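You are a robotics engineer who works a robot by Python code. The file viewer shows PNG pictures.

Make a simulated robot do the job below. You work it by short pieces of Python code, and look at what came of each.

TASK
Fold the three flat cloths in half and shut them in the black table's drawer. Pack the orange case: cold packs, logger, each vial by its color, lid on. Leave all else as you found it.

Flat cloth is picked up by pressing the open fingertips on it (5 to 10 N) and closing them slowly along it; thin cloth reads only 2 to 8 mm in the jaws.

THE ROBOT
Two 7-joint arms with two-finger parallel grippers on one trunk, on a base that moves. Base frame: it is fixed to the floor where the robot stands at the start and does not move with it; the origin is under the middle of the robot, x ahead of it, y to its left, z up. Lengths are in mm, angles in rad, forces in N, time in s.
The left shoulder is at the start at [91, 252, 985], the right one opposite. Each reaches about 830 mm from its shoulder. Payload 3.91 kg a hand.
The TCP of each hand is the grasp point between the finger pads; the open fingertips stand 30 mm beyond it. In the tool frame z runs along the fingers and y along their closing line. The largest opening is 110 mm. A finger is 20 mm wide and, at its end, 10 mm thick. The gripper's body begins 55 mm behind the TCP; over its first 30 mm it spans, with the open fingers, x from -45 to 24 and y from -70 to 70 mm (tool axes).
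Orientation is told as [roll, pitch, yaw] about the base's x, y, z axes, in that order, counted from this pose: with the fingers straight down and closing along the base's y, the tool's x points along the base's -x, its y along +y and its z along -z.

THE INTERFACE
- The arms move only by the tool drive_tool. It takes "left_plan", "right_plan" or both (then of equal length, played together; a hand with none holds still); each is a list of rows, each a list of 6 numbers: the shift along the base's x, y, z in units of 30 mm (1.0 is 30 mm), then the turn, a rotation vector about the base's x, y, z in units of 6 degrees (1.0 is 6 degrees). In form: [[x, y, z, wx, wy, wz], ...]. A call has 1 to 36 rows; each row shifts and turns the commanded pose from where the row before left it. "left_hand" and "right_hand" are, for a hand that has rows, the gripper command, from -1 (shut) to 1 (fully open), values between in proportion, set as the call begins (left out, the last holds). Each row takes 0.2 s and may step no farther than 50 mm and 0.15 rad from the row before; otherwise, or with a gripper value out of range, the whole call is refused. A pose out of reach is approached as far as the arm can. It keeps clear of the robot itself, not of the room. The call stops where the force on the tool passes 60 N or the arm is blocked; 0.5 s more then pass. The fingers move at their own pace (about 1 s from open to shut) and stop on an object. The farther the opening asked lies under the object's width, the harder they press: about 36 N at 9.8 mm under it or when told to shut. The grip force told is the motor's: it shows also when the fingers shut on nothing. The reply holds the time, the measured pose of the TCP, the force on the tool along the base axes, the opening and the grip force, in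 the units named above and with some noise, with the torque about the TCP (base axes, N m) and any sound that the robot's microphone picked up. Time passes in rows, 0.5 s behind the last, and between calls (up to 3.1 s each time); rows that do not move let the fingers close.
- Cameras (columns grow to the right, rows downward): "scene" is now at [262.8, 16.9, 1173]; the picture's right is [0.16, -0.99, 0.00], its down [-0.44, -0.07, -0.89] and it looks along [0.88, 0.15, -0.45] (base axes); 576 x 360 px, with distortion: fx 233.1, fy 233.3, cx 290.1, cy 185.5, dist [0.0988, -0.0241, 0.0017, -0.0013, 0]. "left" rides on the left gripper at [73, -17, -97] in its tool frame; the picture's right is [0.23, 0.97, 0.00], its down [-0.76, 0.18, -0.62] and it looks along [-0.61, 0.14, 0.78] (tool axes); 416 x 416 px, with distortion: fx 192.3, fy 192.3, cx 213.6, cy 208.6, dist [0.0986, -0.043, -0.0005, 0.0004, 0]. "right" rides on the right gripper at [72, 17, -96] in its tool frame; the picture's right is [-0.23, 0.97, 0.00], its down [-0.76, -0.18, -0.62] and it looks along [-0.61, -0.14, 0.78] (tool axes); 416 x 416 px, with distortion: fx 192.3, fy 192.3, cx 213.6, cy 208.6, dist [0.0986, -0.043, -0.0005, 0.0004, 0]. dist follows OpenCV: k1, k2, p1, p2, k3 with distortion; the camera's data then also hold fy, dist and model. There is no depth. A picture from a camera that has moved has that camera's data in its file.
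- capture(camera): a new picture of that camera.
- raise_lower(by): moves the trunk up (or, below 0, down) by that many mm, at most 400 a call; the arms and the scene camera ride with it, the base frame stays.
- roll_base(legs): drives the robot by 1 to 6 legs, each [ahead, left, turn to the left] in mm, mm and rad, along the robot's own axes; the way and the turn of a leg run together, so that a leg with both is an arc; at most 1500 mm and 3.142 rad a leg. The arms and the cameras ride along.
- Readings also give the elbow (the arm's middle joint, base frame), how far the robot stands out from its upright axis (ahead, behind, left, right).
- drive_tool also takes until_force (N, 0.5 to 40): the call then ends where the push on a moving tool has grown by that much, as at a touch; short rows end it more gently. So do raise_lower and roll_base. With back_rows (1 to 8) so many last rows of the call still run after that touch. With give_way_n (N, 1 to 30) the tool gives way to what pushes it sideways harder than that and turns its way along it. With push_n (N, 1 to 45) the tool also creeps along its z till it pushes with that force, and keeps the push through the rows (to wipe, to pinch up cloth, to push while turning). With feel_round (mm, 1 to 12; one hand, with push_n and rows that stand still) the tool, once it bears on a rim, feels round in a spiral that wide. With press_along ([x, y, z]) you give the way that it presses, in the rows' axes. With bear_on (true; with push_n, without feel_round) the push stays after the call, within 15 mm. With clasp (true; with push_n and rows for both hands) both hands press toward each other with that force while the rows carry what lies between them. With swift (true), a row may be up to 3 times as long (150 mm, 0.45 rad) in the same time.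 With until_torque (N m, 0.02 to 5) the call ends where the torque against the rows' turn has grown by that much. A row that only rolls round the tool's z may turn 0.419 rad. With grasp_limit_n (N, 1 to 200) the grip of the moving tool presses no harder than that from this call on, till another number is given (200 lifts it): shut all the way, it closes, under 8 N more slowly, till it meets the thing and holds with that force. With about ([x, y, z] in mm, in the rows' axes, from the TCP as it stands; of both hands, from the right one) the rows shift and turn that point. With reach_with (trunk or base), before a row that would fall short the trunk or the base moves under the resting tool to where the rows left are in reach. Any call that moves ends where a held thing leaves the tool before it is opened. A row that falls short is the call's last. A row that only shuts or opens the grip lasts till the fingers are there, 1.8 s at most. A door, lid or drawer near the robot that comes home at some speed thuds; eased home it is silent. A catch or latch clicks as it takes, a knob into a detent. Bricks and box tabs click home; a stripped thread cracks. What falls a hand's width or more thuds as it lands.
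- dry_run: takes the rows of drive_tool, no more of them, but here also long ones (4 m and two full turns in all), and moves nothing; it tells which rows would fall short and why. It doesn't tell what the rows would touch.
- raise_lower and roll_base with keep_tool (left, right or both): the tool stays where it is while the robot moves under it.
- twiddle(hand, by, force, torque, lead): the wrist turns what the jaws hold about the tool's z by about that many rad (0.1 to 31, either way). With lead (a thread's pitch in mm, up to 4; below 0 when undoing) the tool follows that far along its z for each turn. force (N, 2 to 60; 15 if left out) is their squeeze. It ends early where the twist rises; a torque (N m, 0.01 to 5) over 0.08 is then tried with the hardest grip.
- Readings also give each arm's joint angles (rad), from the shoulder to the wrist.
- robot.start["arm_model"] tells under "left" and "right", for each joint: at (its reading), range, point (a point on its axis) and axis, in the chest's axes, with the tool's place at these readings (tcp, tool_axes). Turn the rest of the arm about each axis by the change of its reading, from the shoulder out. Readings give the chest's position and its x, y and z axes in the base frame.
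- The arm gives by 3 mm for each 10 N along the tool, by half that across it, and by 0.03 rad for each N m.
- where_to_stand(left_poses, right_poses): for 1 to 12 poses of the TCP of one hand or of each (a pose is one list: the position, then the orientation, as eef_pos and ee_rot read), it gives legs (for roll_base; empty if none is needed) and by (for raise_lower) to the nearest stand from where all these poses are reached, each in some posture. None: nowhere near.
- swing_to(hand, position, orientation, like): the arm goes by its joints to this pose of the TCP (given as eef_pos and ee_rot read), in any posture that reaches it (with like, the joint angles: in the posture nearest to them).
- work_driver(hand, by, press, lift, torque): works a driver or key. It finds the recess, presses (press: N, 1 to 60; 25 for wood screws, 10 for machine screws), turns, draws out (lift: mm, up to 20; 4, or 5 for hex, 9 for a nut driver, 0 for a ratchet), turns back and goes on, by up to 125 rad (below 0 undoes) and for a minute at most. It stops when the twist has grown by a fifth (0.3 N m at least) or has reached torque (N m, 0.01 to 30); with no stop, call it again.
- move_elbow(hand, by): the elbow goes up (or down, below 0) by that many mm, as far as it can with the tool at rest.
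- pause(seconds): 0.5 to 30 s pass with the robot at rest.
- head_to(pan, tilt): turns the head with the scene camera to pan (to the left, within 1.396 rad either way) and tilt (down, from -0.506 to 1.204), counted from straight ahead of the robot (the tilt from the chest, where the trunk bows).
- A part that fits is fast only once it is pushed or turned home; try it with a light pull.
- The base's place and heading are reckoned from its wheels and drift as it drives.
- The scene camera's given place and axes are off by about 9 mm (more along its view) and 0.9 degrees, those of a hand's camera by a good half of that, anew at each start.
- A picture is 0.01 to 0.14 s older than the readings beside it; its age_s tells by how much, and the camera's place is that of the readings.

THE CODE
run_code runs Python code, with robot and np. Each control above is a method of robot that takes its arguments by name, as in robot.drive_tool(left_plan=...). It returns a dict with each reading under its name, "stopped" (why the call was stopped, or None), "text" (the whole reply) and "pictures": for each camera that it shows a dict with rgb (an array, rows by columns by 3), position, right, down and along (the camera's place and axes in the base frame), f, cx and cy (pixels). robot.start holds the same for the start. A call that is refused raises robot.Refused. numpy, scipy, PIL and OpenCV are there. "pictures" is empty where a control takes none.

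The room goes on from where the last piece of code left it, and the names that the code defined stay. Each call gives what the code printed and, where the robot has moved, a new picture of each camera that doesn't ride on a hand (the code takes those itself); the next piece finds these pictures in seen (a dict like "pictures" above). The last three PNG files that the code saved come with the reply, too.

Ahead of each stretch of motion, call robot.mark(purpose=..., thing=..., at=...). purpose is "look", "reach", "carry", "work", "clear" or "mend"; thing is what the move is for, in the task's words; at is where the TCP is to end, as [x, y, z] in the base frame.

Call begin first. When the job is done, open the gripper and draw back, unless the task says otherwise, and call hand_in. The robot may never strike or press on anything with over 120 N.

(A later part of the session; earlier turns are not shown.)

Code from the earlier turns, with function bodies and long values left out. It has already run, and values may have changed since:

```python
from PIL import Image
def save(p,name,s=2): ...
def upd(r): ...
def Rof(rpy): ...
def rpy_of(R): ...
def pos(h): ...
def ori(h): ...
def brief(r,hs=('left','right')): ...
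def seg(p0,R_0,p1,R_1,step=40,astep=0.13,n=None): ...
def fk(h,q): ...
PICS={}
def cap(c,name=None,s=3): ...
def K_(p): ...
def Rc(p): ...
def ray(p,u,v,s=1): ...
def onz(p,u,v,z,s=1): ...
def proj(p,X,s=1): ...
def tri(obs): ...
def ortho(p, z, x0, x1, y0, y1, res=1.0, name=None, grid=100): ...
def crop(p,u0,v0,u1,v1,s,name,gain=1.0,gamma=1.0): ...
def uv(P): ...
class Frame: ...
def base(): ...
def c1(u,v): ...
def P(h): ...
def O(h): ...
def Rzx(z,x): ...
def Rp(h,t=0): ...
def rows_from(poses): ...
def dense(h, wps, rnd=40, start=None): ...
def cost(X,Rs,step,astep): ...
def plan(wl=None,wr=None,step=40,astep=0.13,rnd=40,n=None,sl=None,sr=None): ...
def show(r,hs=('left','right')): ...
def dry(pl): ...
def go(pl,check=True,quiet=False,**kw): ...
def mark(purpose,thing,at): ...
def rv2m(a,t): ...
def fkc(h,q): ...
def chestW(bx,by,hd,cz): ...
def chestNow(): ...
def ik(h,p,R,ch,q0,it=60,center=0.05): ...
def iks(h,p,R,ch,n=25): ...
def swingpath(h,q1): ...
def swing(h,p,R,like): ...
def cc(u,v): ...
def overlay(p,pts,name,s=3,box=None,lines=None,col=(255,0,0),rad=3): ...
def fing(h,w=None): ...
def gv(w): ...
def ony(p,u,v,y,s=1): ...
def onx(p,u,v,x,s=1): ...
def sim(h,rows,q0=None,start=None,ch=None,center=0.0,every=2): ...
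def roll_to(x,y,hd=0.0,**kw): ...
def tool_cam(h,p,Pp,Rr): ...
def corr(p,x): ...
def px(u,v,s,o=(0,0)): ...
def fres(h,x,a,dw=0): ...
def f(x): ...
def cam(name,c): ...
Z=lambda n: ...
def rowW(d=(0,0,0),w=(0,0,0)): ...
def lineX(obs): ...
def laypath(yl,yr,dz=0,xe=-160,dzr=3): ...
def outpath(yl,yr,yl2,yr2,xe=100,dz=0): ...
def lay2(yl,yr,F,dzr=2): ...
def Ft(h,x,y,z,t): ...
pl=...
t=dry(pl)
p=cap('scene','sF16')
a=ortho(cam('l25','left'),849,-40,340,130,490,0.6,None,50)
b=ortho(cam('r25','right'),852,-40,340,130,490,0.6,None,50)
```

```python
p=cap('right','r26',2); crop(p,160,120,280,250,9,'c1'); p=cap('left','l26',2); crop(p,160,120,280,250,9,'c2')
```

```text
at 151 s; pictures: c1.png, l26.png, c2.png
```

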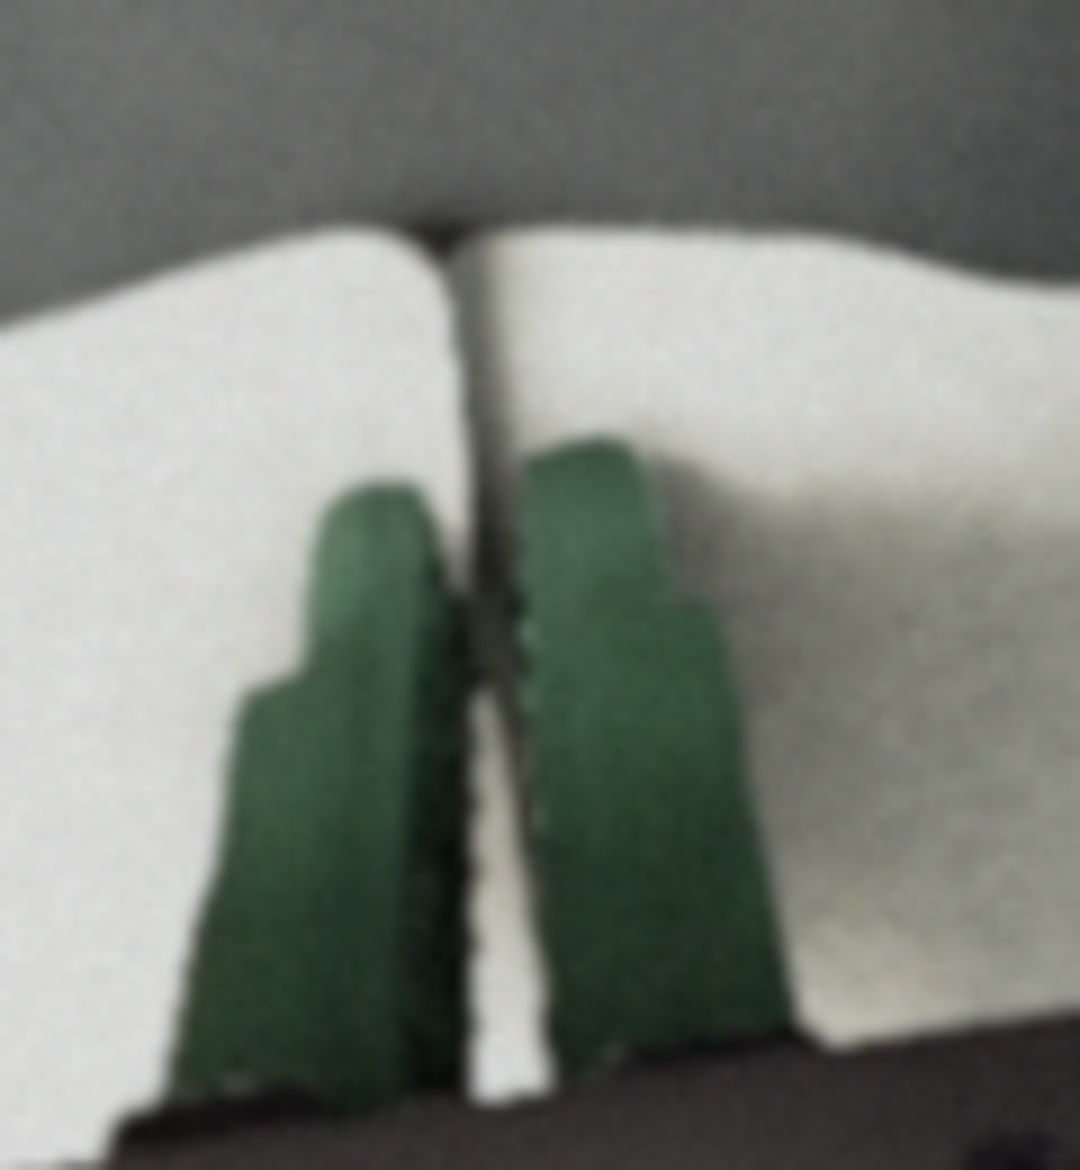

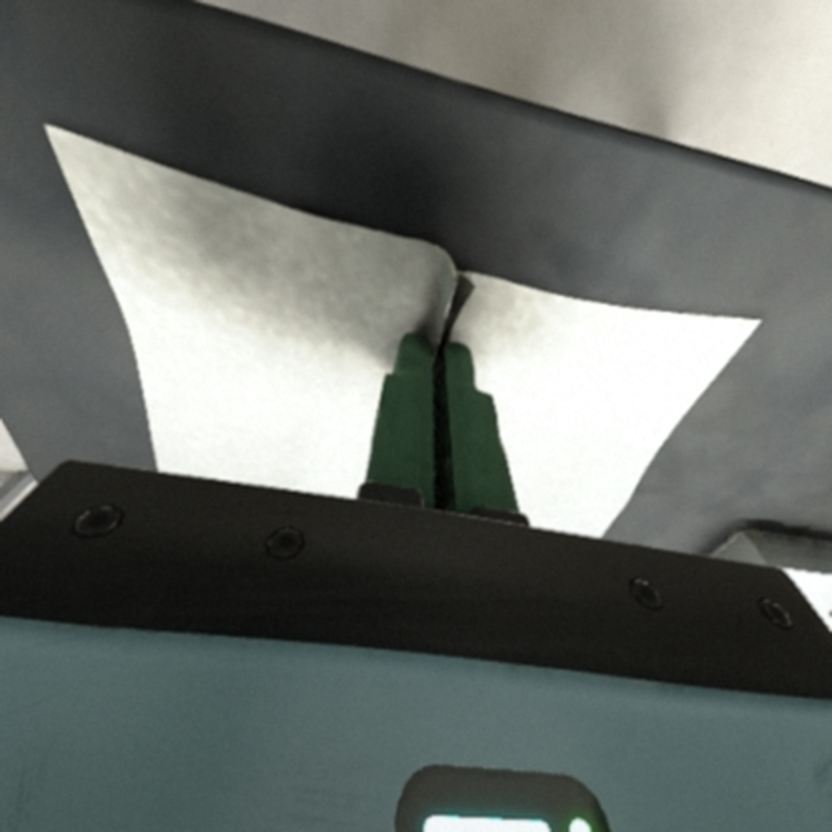

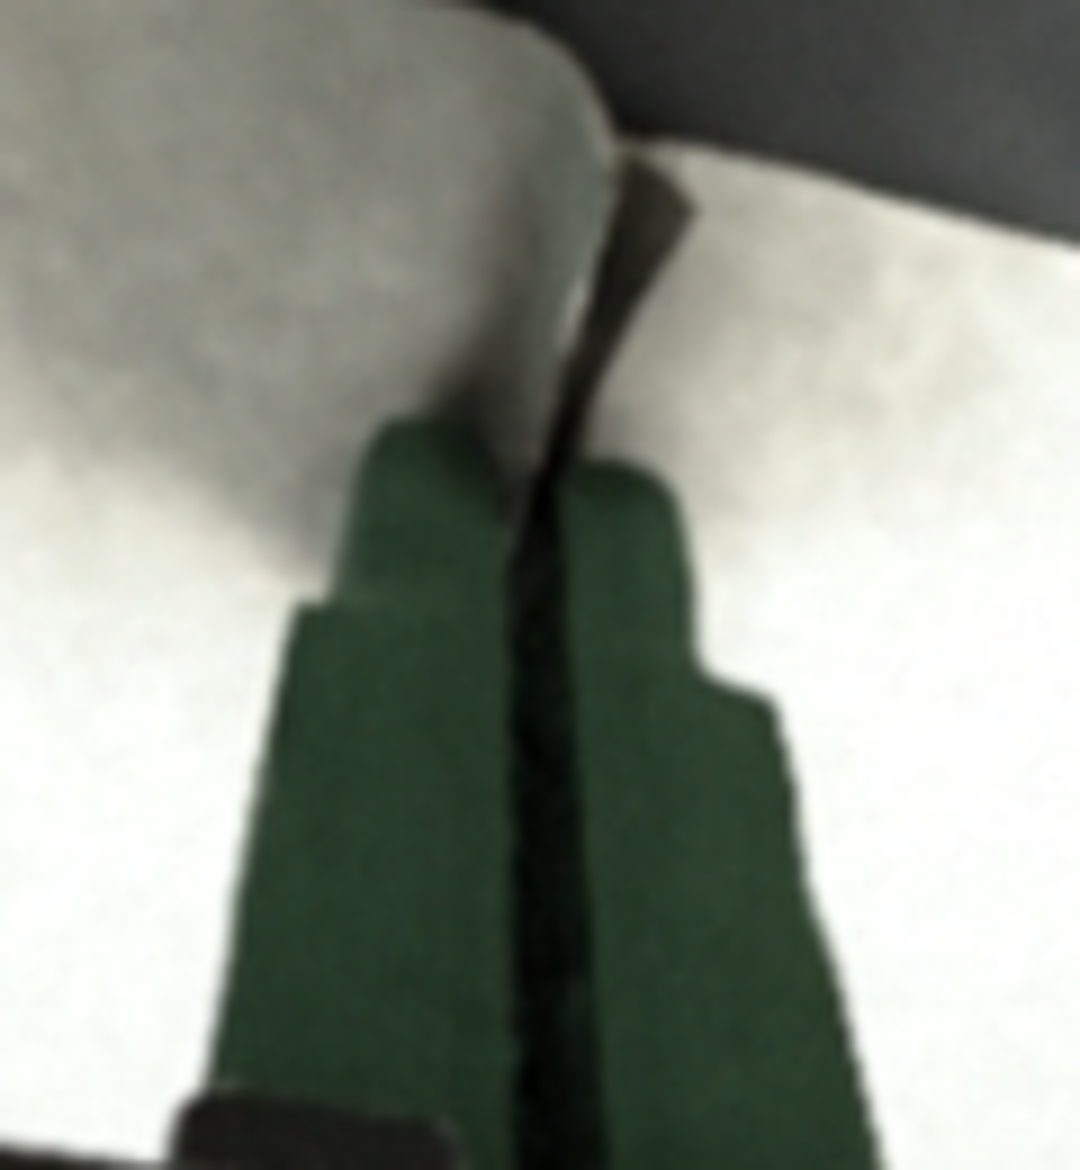

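```python
mark('work','white cloth',[150,204,1010])
r=go({'left_plan':[rowW([0,-0.5,2]),rowW([0,-0.5,2])]+Z(1),'right_plan':[rowW([0,0.5,2]),rowW([0,0.5,2])]+Z(1)},check=False,right_hand=-0.995)
r=go({'left_plan':[rowW([0,-0.3,8])]*2,'right_plan':[rowW([0,0.3,8])]*2},check=False,right_hand=-1)
cap('right','r27',2);
```

```text
t 152.6 stopped: None base [-449.  160.] -0.006
  left [149.5 394.2 880.3] z [-0.012 -0.002 -1.   ] x [ 0.     1.    -0.002] F [-0.1 -0.4  0.4] T [-0.06 -0.02  0.  ] w 2.8 g 32.5 elb [ -96.  575. 1097.]
  right [151.2 203.6 883. ] z [ 0.003  0.005 -1.   ] x [-0.002 -1.    -0.005] F [0.4 0.2 1.7] T [0.04 0.04 0.01] w 2.4 g 36.3 elb [ -63.  -19. 1092.]
  > left joints allow a turn about the tool's z of: [2.094, -3.84]
  > right joints allow a turn about the tool's z of: [3.665, -2.269]
t 153.4 stopped: None base [-449.  160.] -0.006
  left [149.6 393.8 895.9] z [-0.014 -0.002 -1.   ] x [ 0.     1.    -0.002] F [-0.1 -0.1  0. ] T [-0.03 -0.   -0.01] w 2.8 g 32.7 elb [ -96.  576. 1103.]
  right [151.2 203.8 898.5] z [ 0.003  0.005 -1.   ] x [-0.002 -1.    -0.005] F [0.1 0.2 0.2] T [0.03 0.01 0.  ] w 2.4 g 36.6 elb [ -61.  -21. 1099.]
  > left joints allow a turn about the tool's z of: [2.094, -3.84]
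  > right joints allow a turn about the tool's z of: [3.665, -2.269]
at 153 s; pictures: scene, r27.png
```

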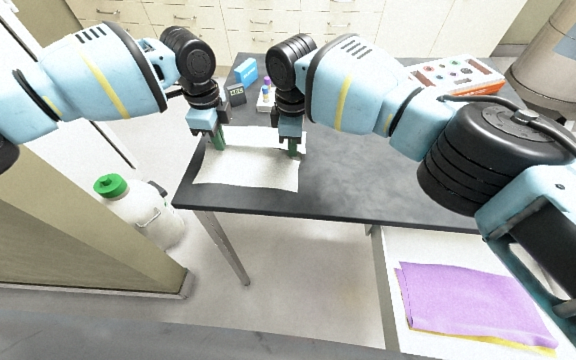

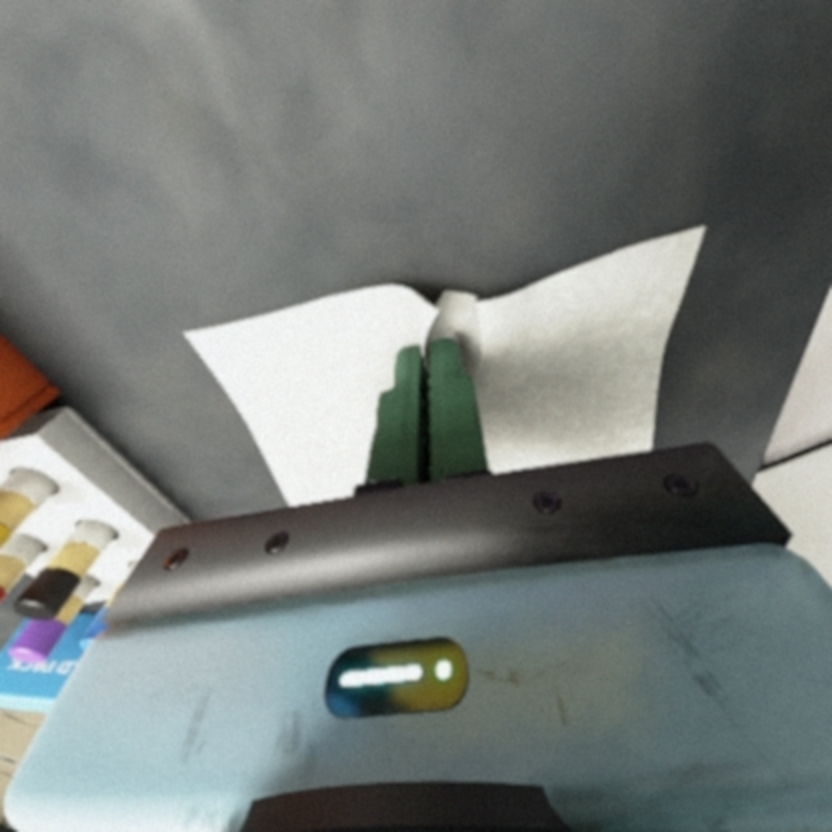

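```python
pl=plan([([150,393,960],Rp('left')),([136,375,1018],None),([76,218,1016],None)],[([151,204.5,963],Rp('right')),([137,186.5,1021],None),([76,30,1018],None)],step=24,rnd=30)
go(pl)
mark('carry','white cloth',[-65,-280,1018])
roll_to(-590,-150)
cap('left','l28',2); cap('right','r28',2); cap('scene','sF17');
```

```text
t 156.5 stopped: None base [-449.  160.] -0.006
  left [  75.8  218.4 1015.6] z [ 0.003  0.007 -1.   ] x [0.001 1.    0.007] F [-0.4  0.2  0.1] T [-0.07 -0.03 -0.02] w 2.8 g 32.1 elb [ -60.  491. 1163.]
  right [  76.4   30.4 1017.7] z [-0.003 -0.003 -1.   ] x [-0.002 -1.     0.003] F [-0.1  0.2  0.1] T [ 0.02 -0.03  0.  ] w 2.4 g 36.2 elb [ -80. -230. 1154.]
  > left joints allow a turn about the tool's z of: [2.618, -3.316]
  > right joints allow a turn about the tool's z of: [3.491, -2.443]
t 160.2 stopped: None base [-589. -147.] 0.0
  left [ -66.9  -86.8 1015.5] z [ 0.003  0.007 -1.   ] x [-0.002  1.     0.007] F [-0.1 -0.1 -0.2] T [-0.03  0.01  0.  ] w 2.8 g 32.2 elb [-204.  185. 1163.]
  right [ -65.6 -274.7 1017.9] z [-0.002 -0.004 -1.   ] x [ 0.001 -1.     0.004] F [0.2 0.3 0.3] T [0.03 0.02 0.01] w 2.4 g 35.8 elb [-221. -535. 1154.]
at 161 s; pictures: scene, l28.png, r28.png, sF17.png
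```

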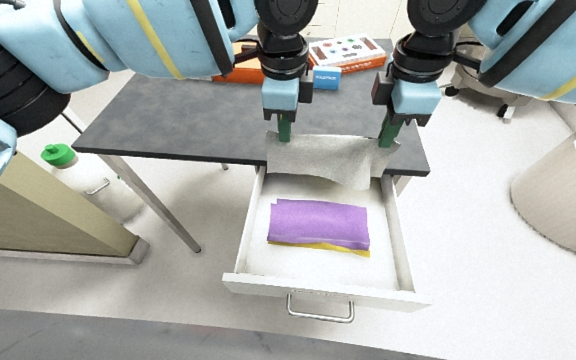

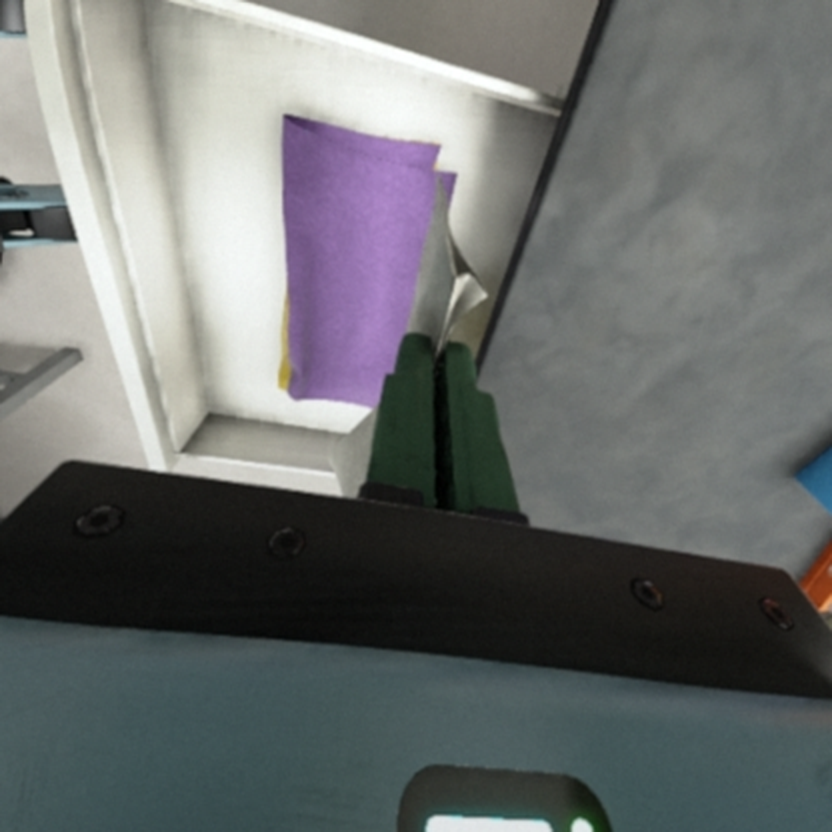

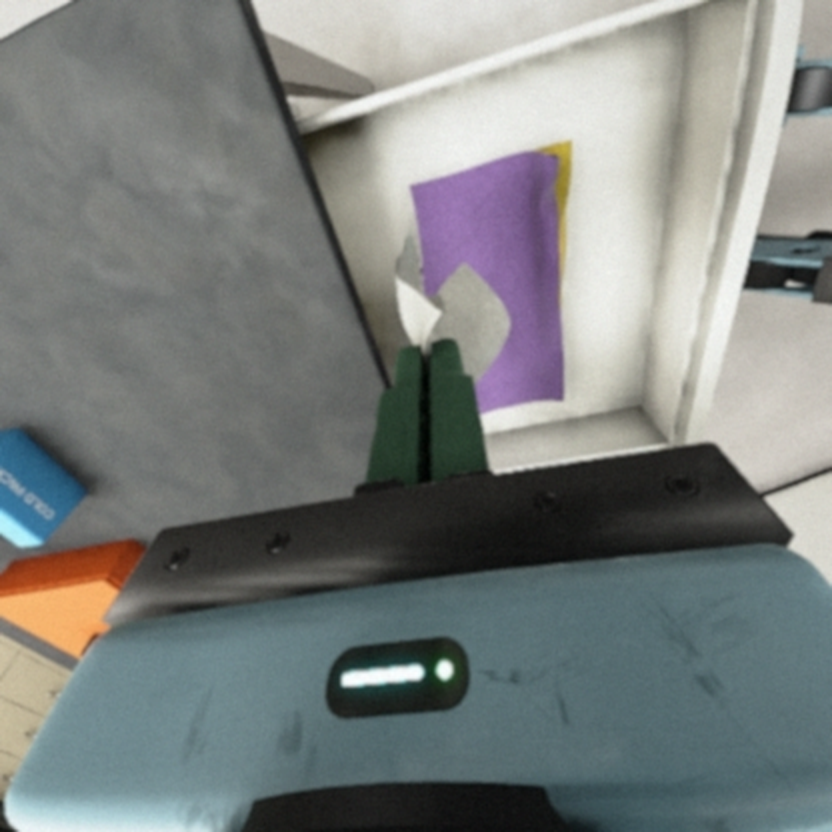

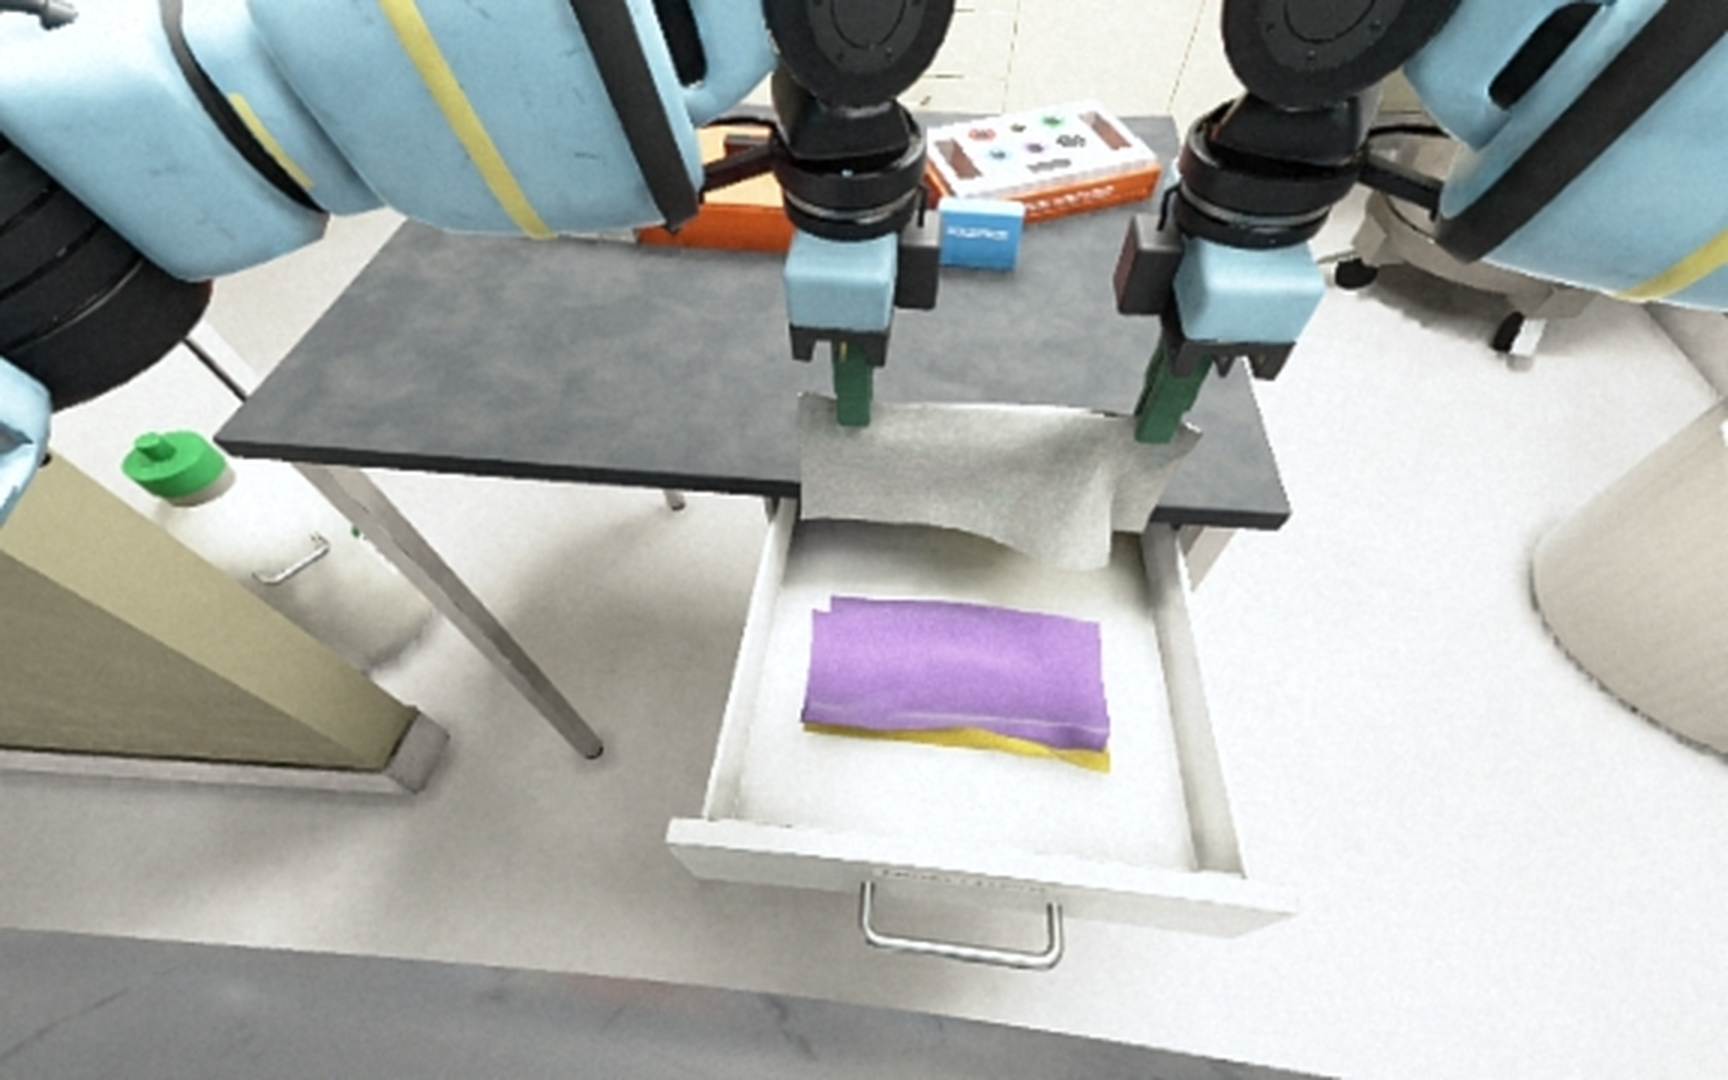

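```python
pl=plan([([-62,-88.5,950],Rp('left')),([-30,-89,910],None)],[([-62,-280,952],Rp('right')),([-30,-280.5,912],None)],step=20,rnd=20)
go(pl)
cap('left','l29',2); cap('right','r29',2); cap('scene','sF18');
```

```text
t 162.8 stopped: None base [-589. -148.] 0.0
  left [-30.9 -90.5 910. ] z [ 0.005 -0.002 -1.   ] x [-0.002  1.    -0.002] F [-0.7 -1.9  0. ] T [-0.07 -0.07 -0.01] w 2.8 g 33.2 elb [-201.  168. 1109.]
  right [ -30.6 -281.3  911.9] z [-0.002 -0.004 -1.   ] x [ 0.001 -1.     0.004] F [0.  2.  0.2] T [0.05 0.01 0.01] w 2.4 g 36.3 elb [-219. -524. 1103.]
  > left joints allow a turn about the tool's z of: [2.443, -3.491]
  > right joints allow a turn about the tool's z of: [3.491, -2.443]
at 164 s; pictures: scene, l29.png, r29.png, sF18.png
```

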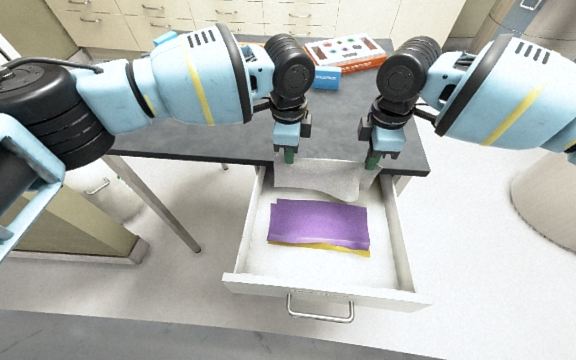

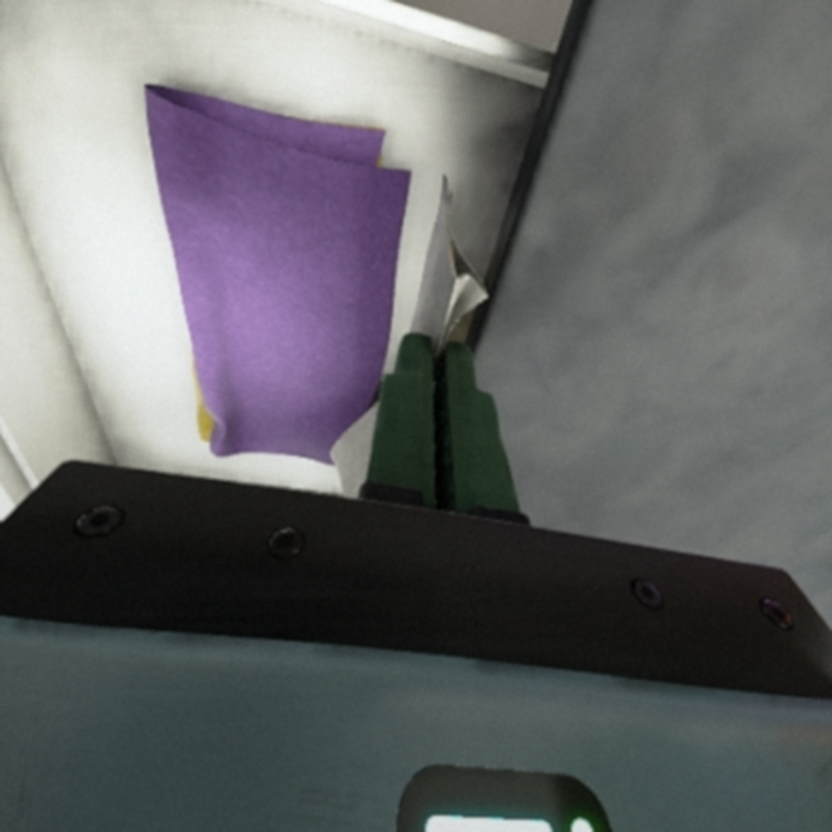

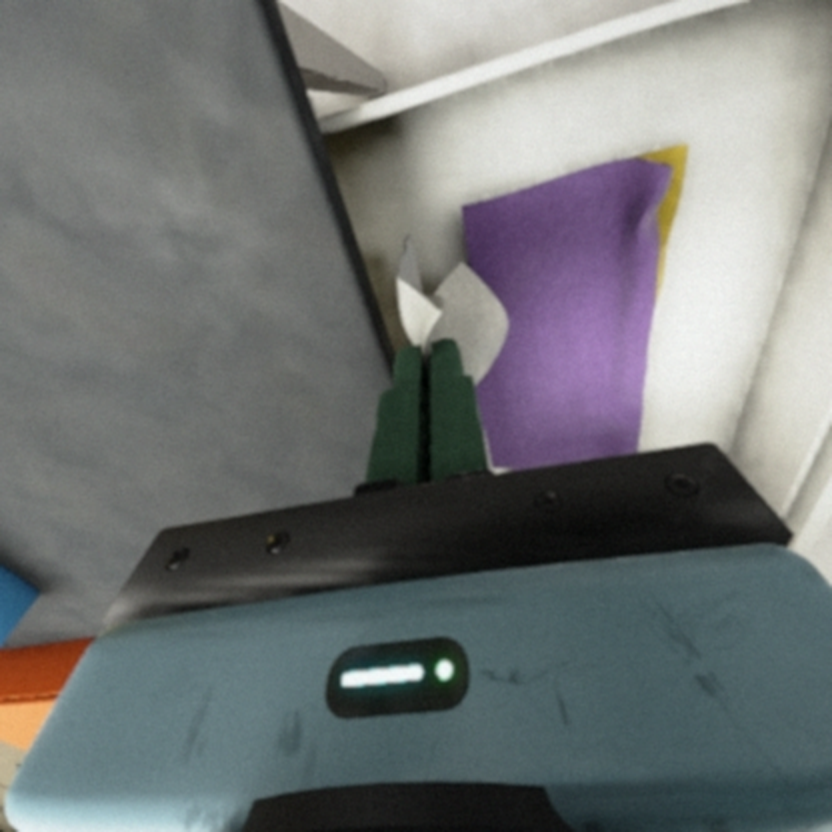

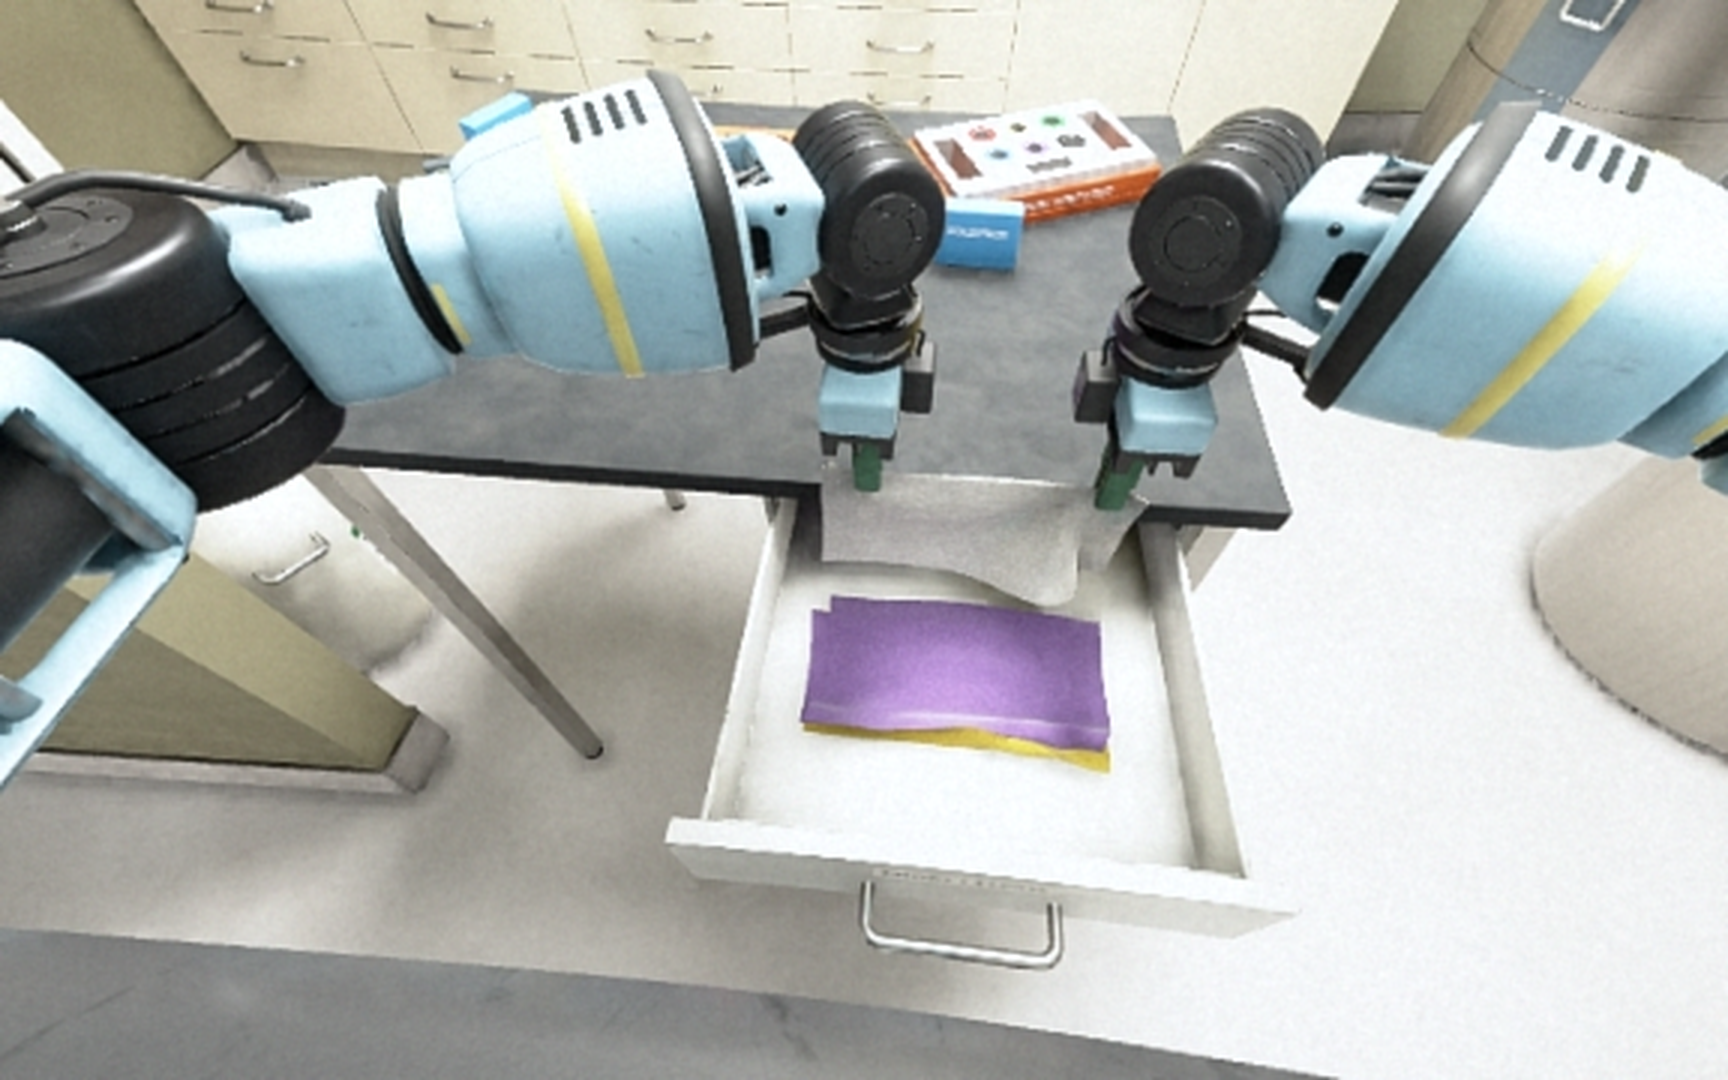

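```python
wl,wr=lay2(-90.5,-280,[(-26,854,2),(-62,838,6),(-115,812,10)])
go(plan(wl,wr,step=14,rnd=15))
cap('left','l30',2); cap('right','r30',2); p=cap('scene','sF19'); 
```

```text
t 166.4 stopped: None base [-589. -148.] 0.0
  left [-120.   -90.3  841.6] z [ 0.168  0.004 -0.986] x [0.001 1.    0.004] F [-0.4 -1.4 -0.1] T [-0.   -0.01  0.  ] w 2.8 g 32.0 elb [-217.  207. 1073.]
  right [-120.4 -279.8  844.7] z [ 0.172  0.006 -0.985] x [ 0.004 -1.    -0.005] F [0.4 1.5 0.1] T [-0.   0.1  0. ] w 2.4 g 35.8 elb [-249. -572. 1066.]
  > left joints allow a turn about the tool's z of: [2.967, -3.491]
  > right joints allow a turn about the tool's z of: [3.665, -2.967]
at 167 s; pictures: scene, l30.png, r30.png, sF19.png
```

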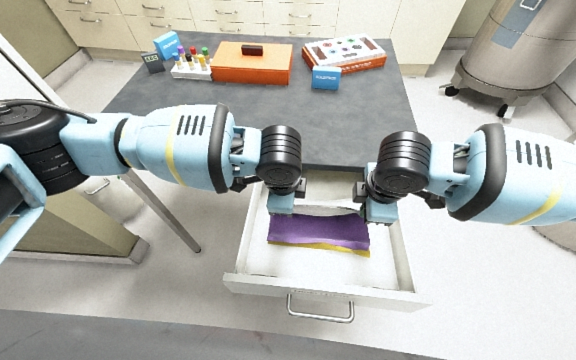

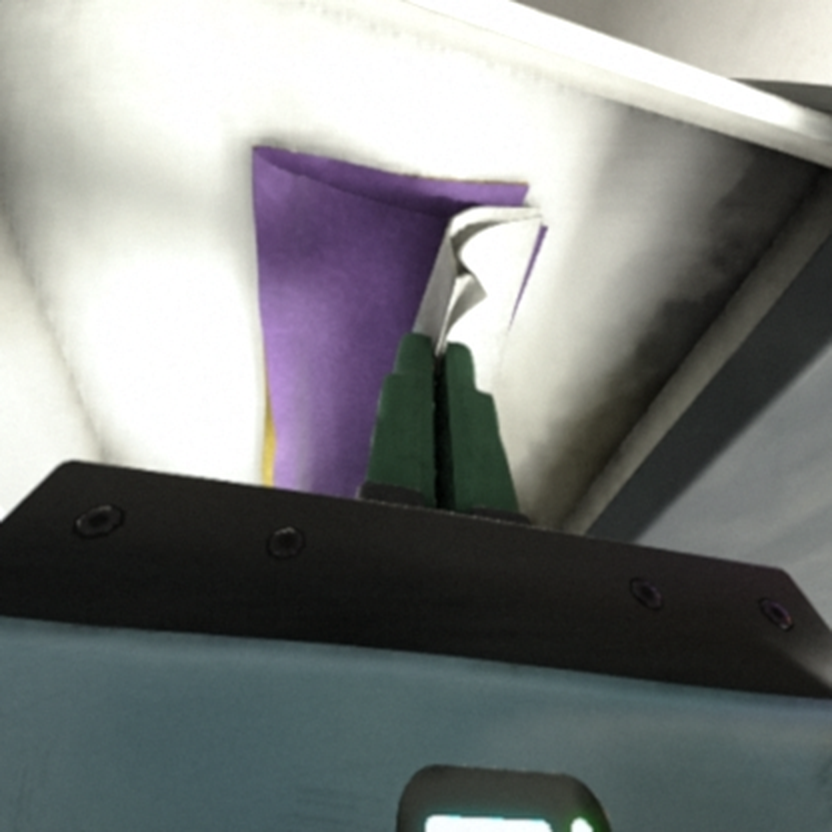

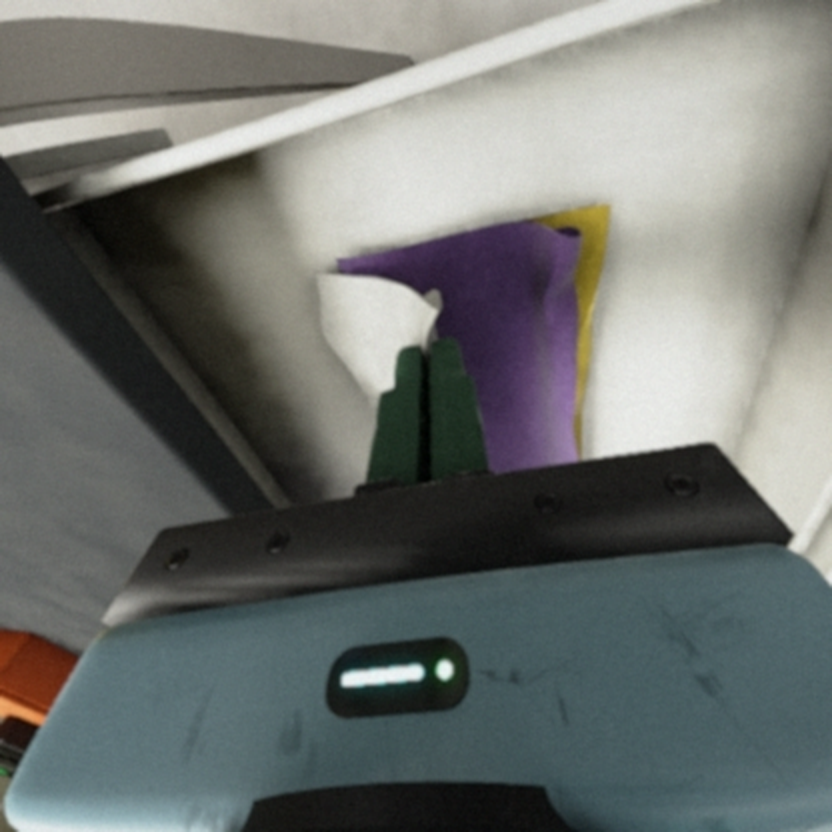

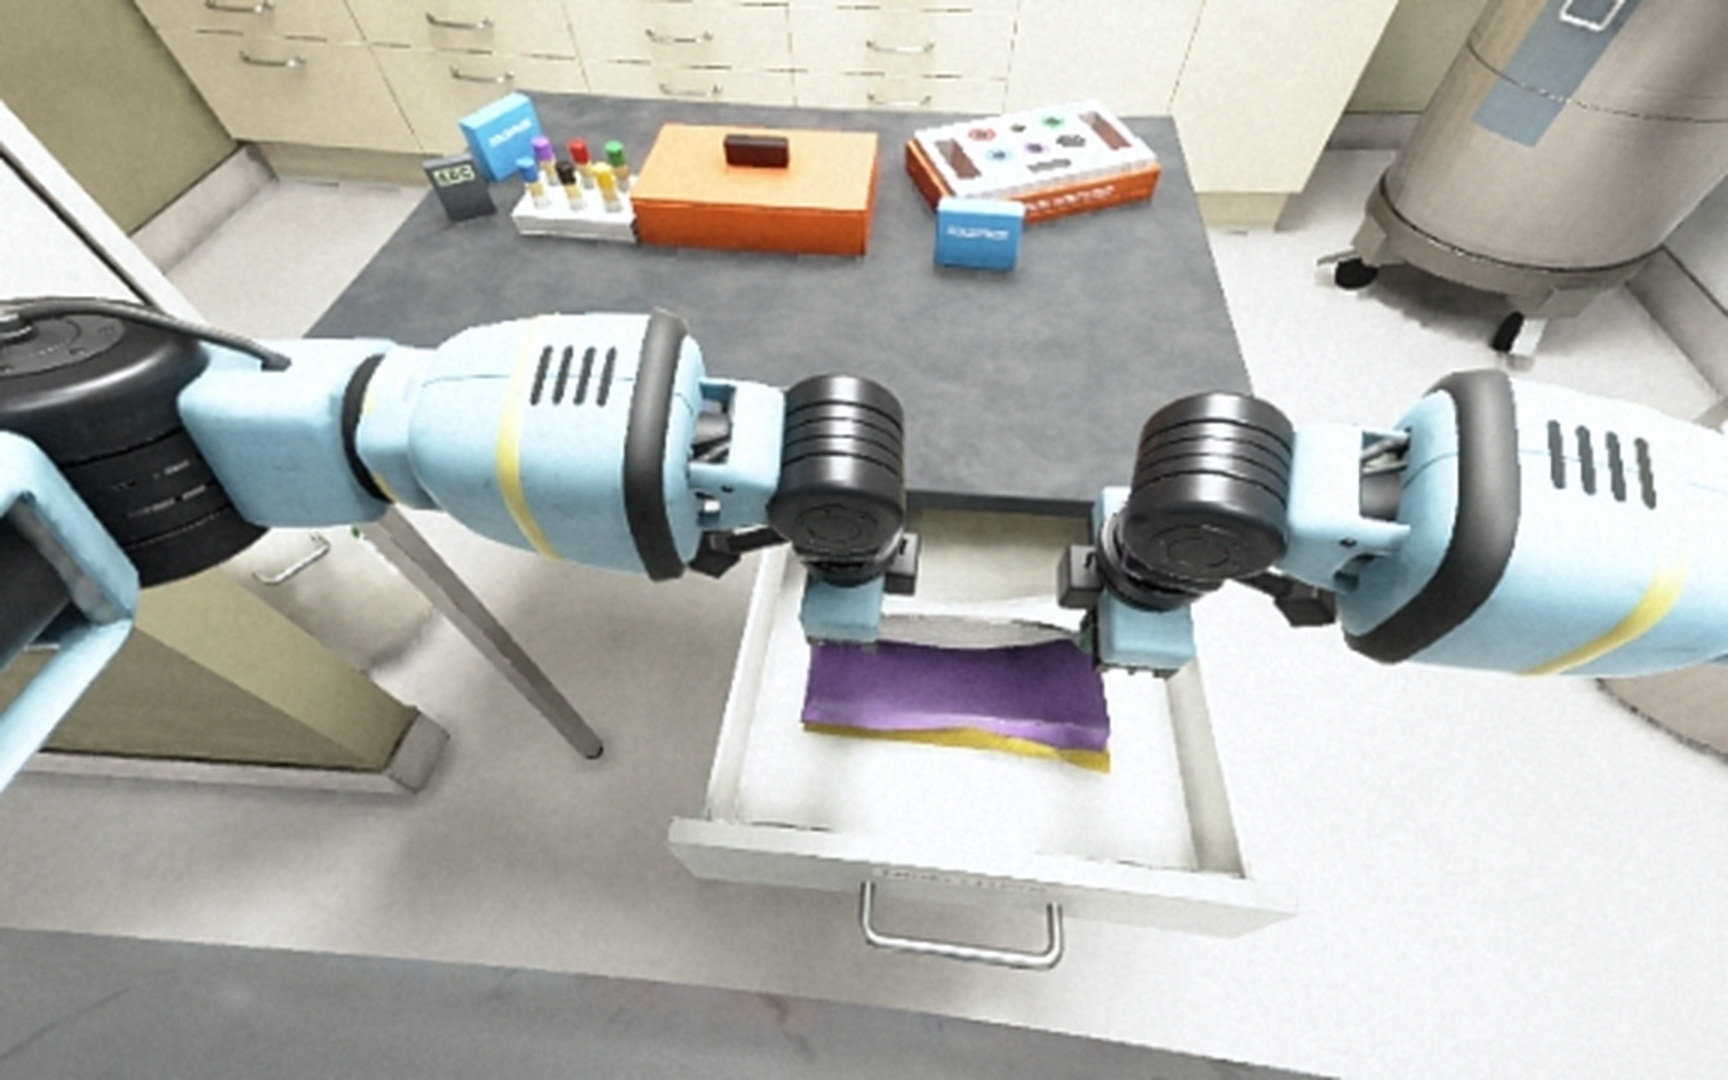

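```python
wl,wr=lay2(-90.5,-279.5,[(-140,788,13),(-166,760,16)])
go(plan(wl,wr,step=12,rnd=10))
cap('left','l31',2); p=cap('right','r31',2); crop(p,90,100,290,260,6,'c1',gamma=1.5)
```

```text
t 168.5 stopped: None base [-589. -148.] 0.0
  left [-174.2  -90.1  789.4] z [ 0.275 -0.005 -0.961] x [ 0.002  1.    -0.005] F [-0.3 -0.6 -0.2] T [-0.07 -0.   -0.03] w 2.8 g 32.7 elb [-230.  213. 1036.]
  right [-174.3 -279.6  789.8] z [ 0.274 -0.001 -0.962] x [-0.004 -1.     0.   ] F [0.3 1.  0.1] T [0.04 0.06 0.01] w 2.4 g 35.8 elb [-266. -580. 1032.]
  > left joints allow a turn about the tool's z of: [3.665, -4.014]
  > right joints allow a turn about the tool's z of: [4.363, -3.491]
at 168 s; pictures: scene, l31.png, r31.png, c1.png
```

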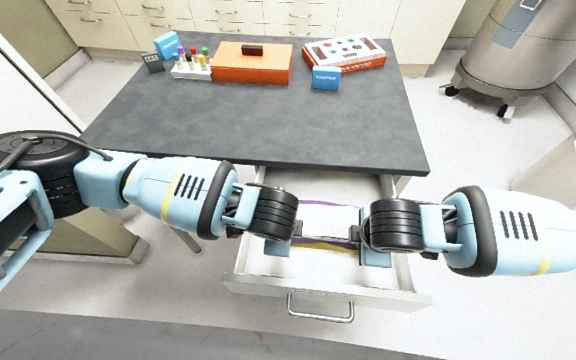

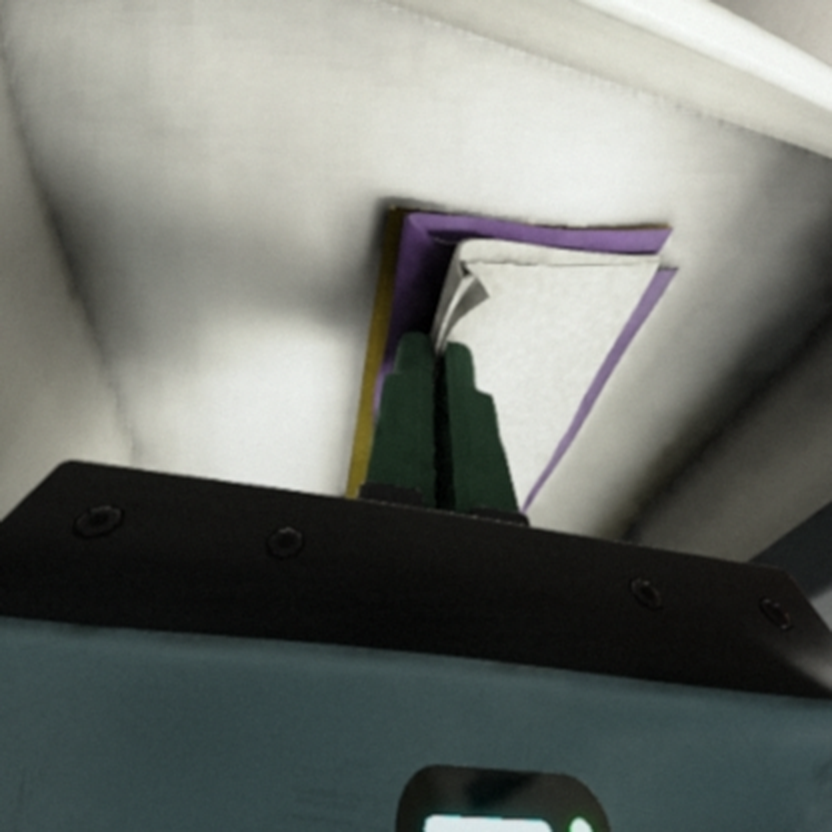

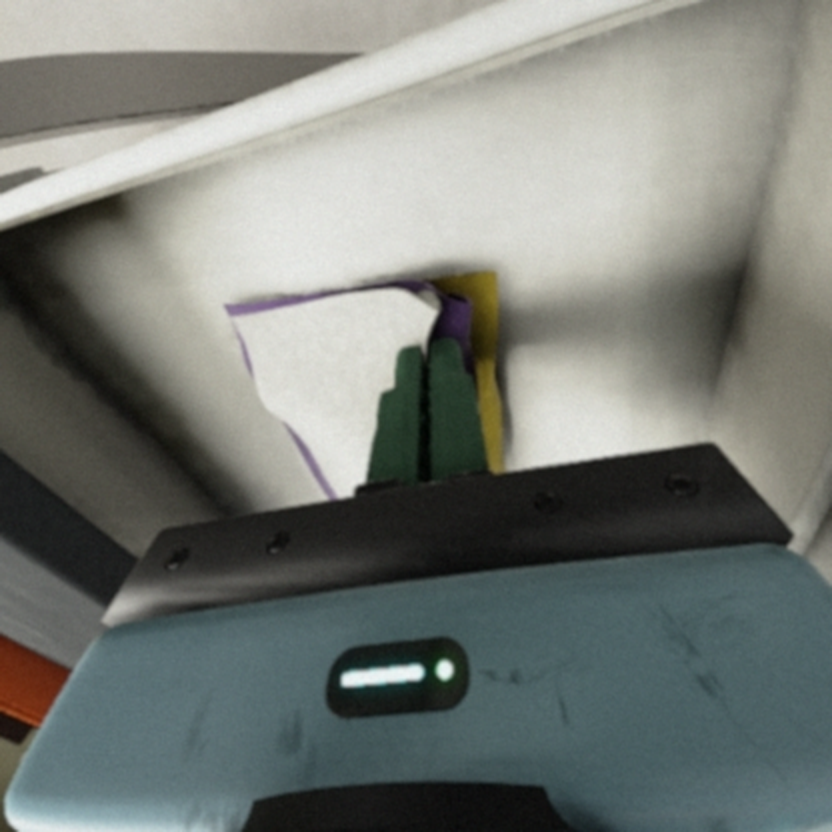

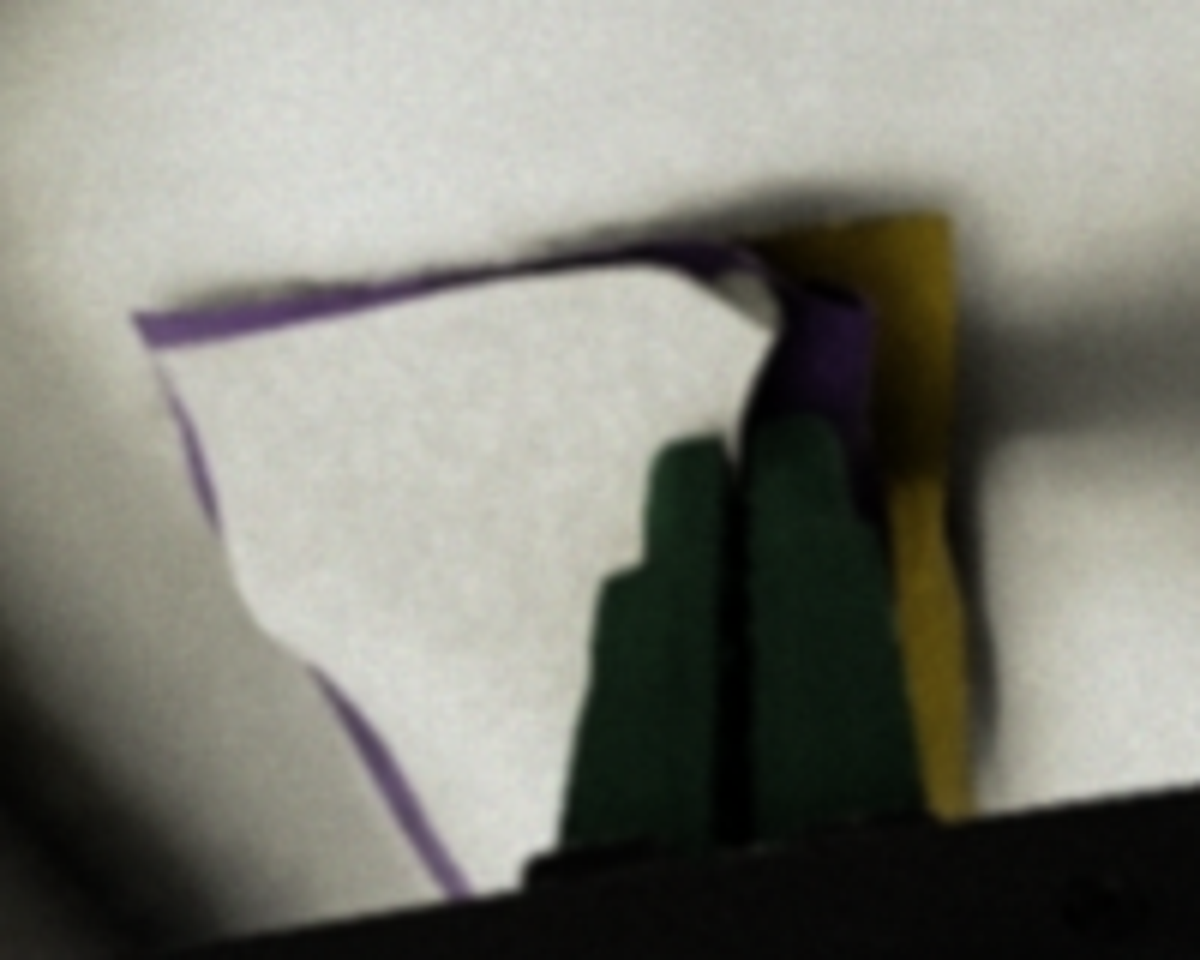

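```python
def onsphere(p,u,v,c,rad,s):
    o,d=ray(p,u,v,s); b=d@(o-c); t=-b+np.sqrt(b*b-((o-c)@(o-c)-rad**2)); return o+t*d
r29=cam('r29','right'); g=np.array([-30.6,-281.3,882])
print('near',onsphere(r29,465,262,g,113,2),'far',onsphere(r29,408,235,g,110,2),'flute',onsphere(r29,510,325,g,103,2))
c=ortho(cam('l31','left'),742,-240,0,-220,0,0.35,None,50); d=ortho(cam('r31','right'),744,-240,0,-380,-160,0.35,None,50)
Image.fromarray(np.hstack([c,d])).save('o2.png')
crop(PICS['r30'],130,105,250,225,9,'c1',gamma=0.6); crop(PICS['sF19'],260,180,380,240,12,'c2',gamma=2)
```

```text
near [ -53.265 -282.21   771.3  ] far [ -23.341 -305.501  774.941] flute [ -73.652 -246.501  795.141]
at 168 s; pictures: o2.png, c1.png, c2.png
```

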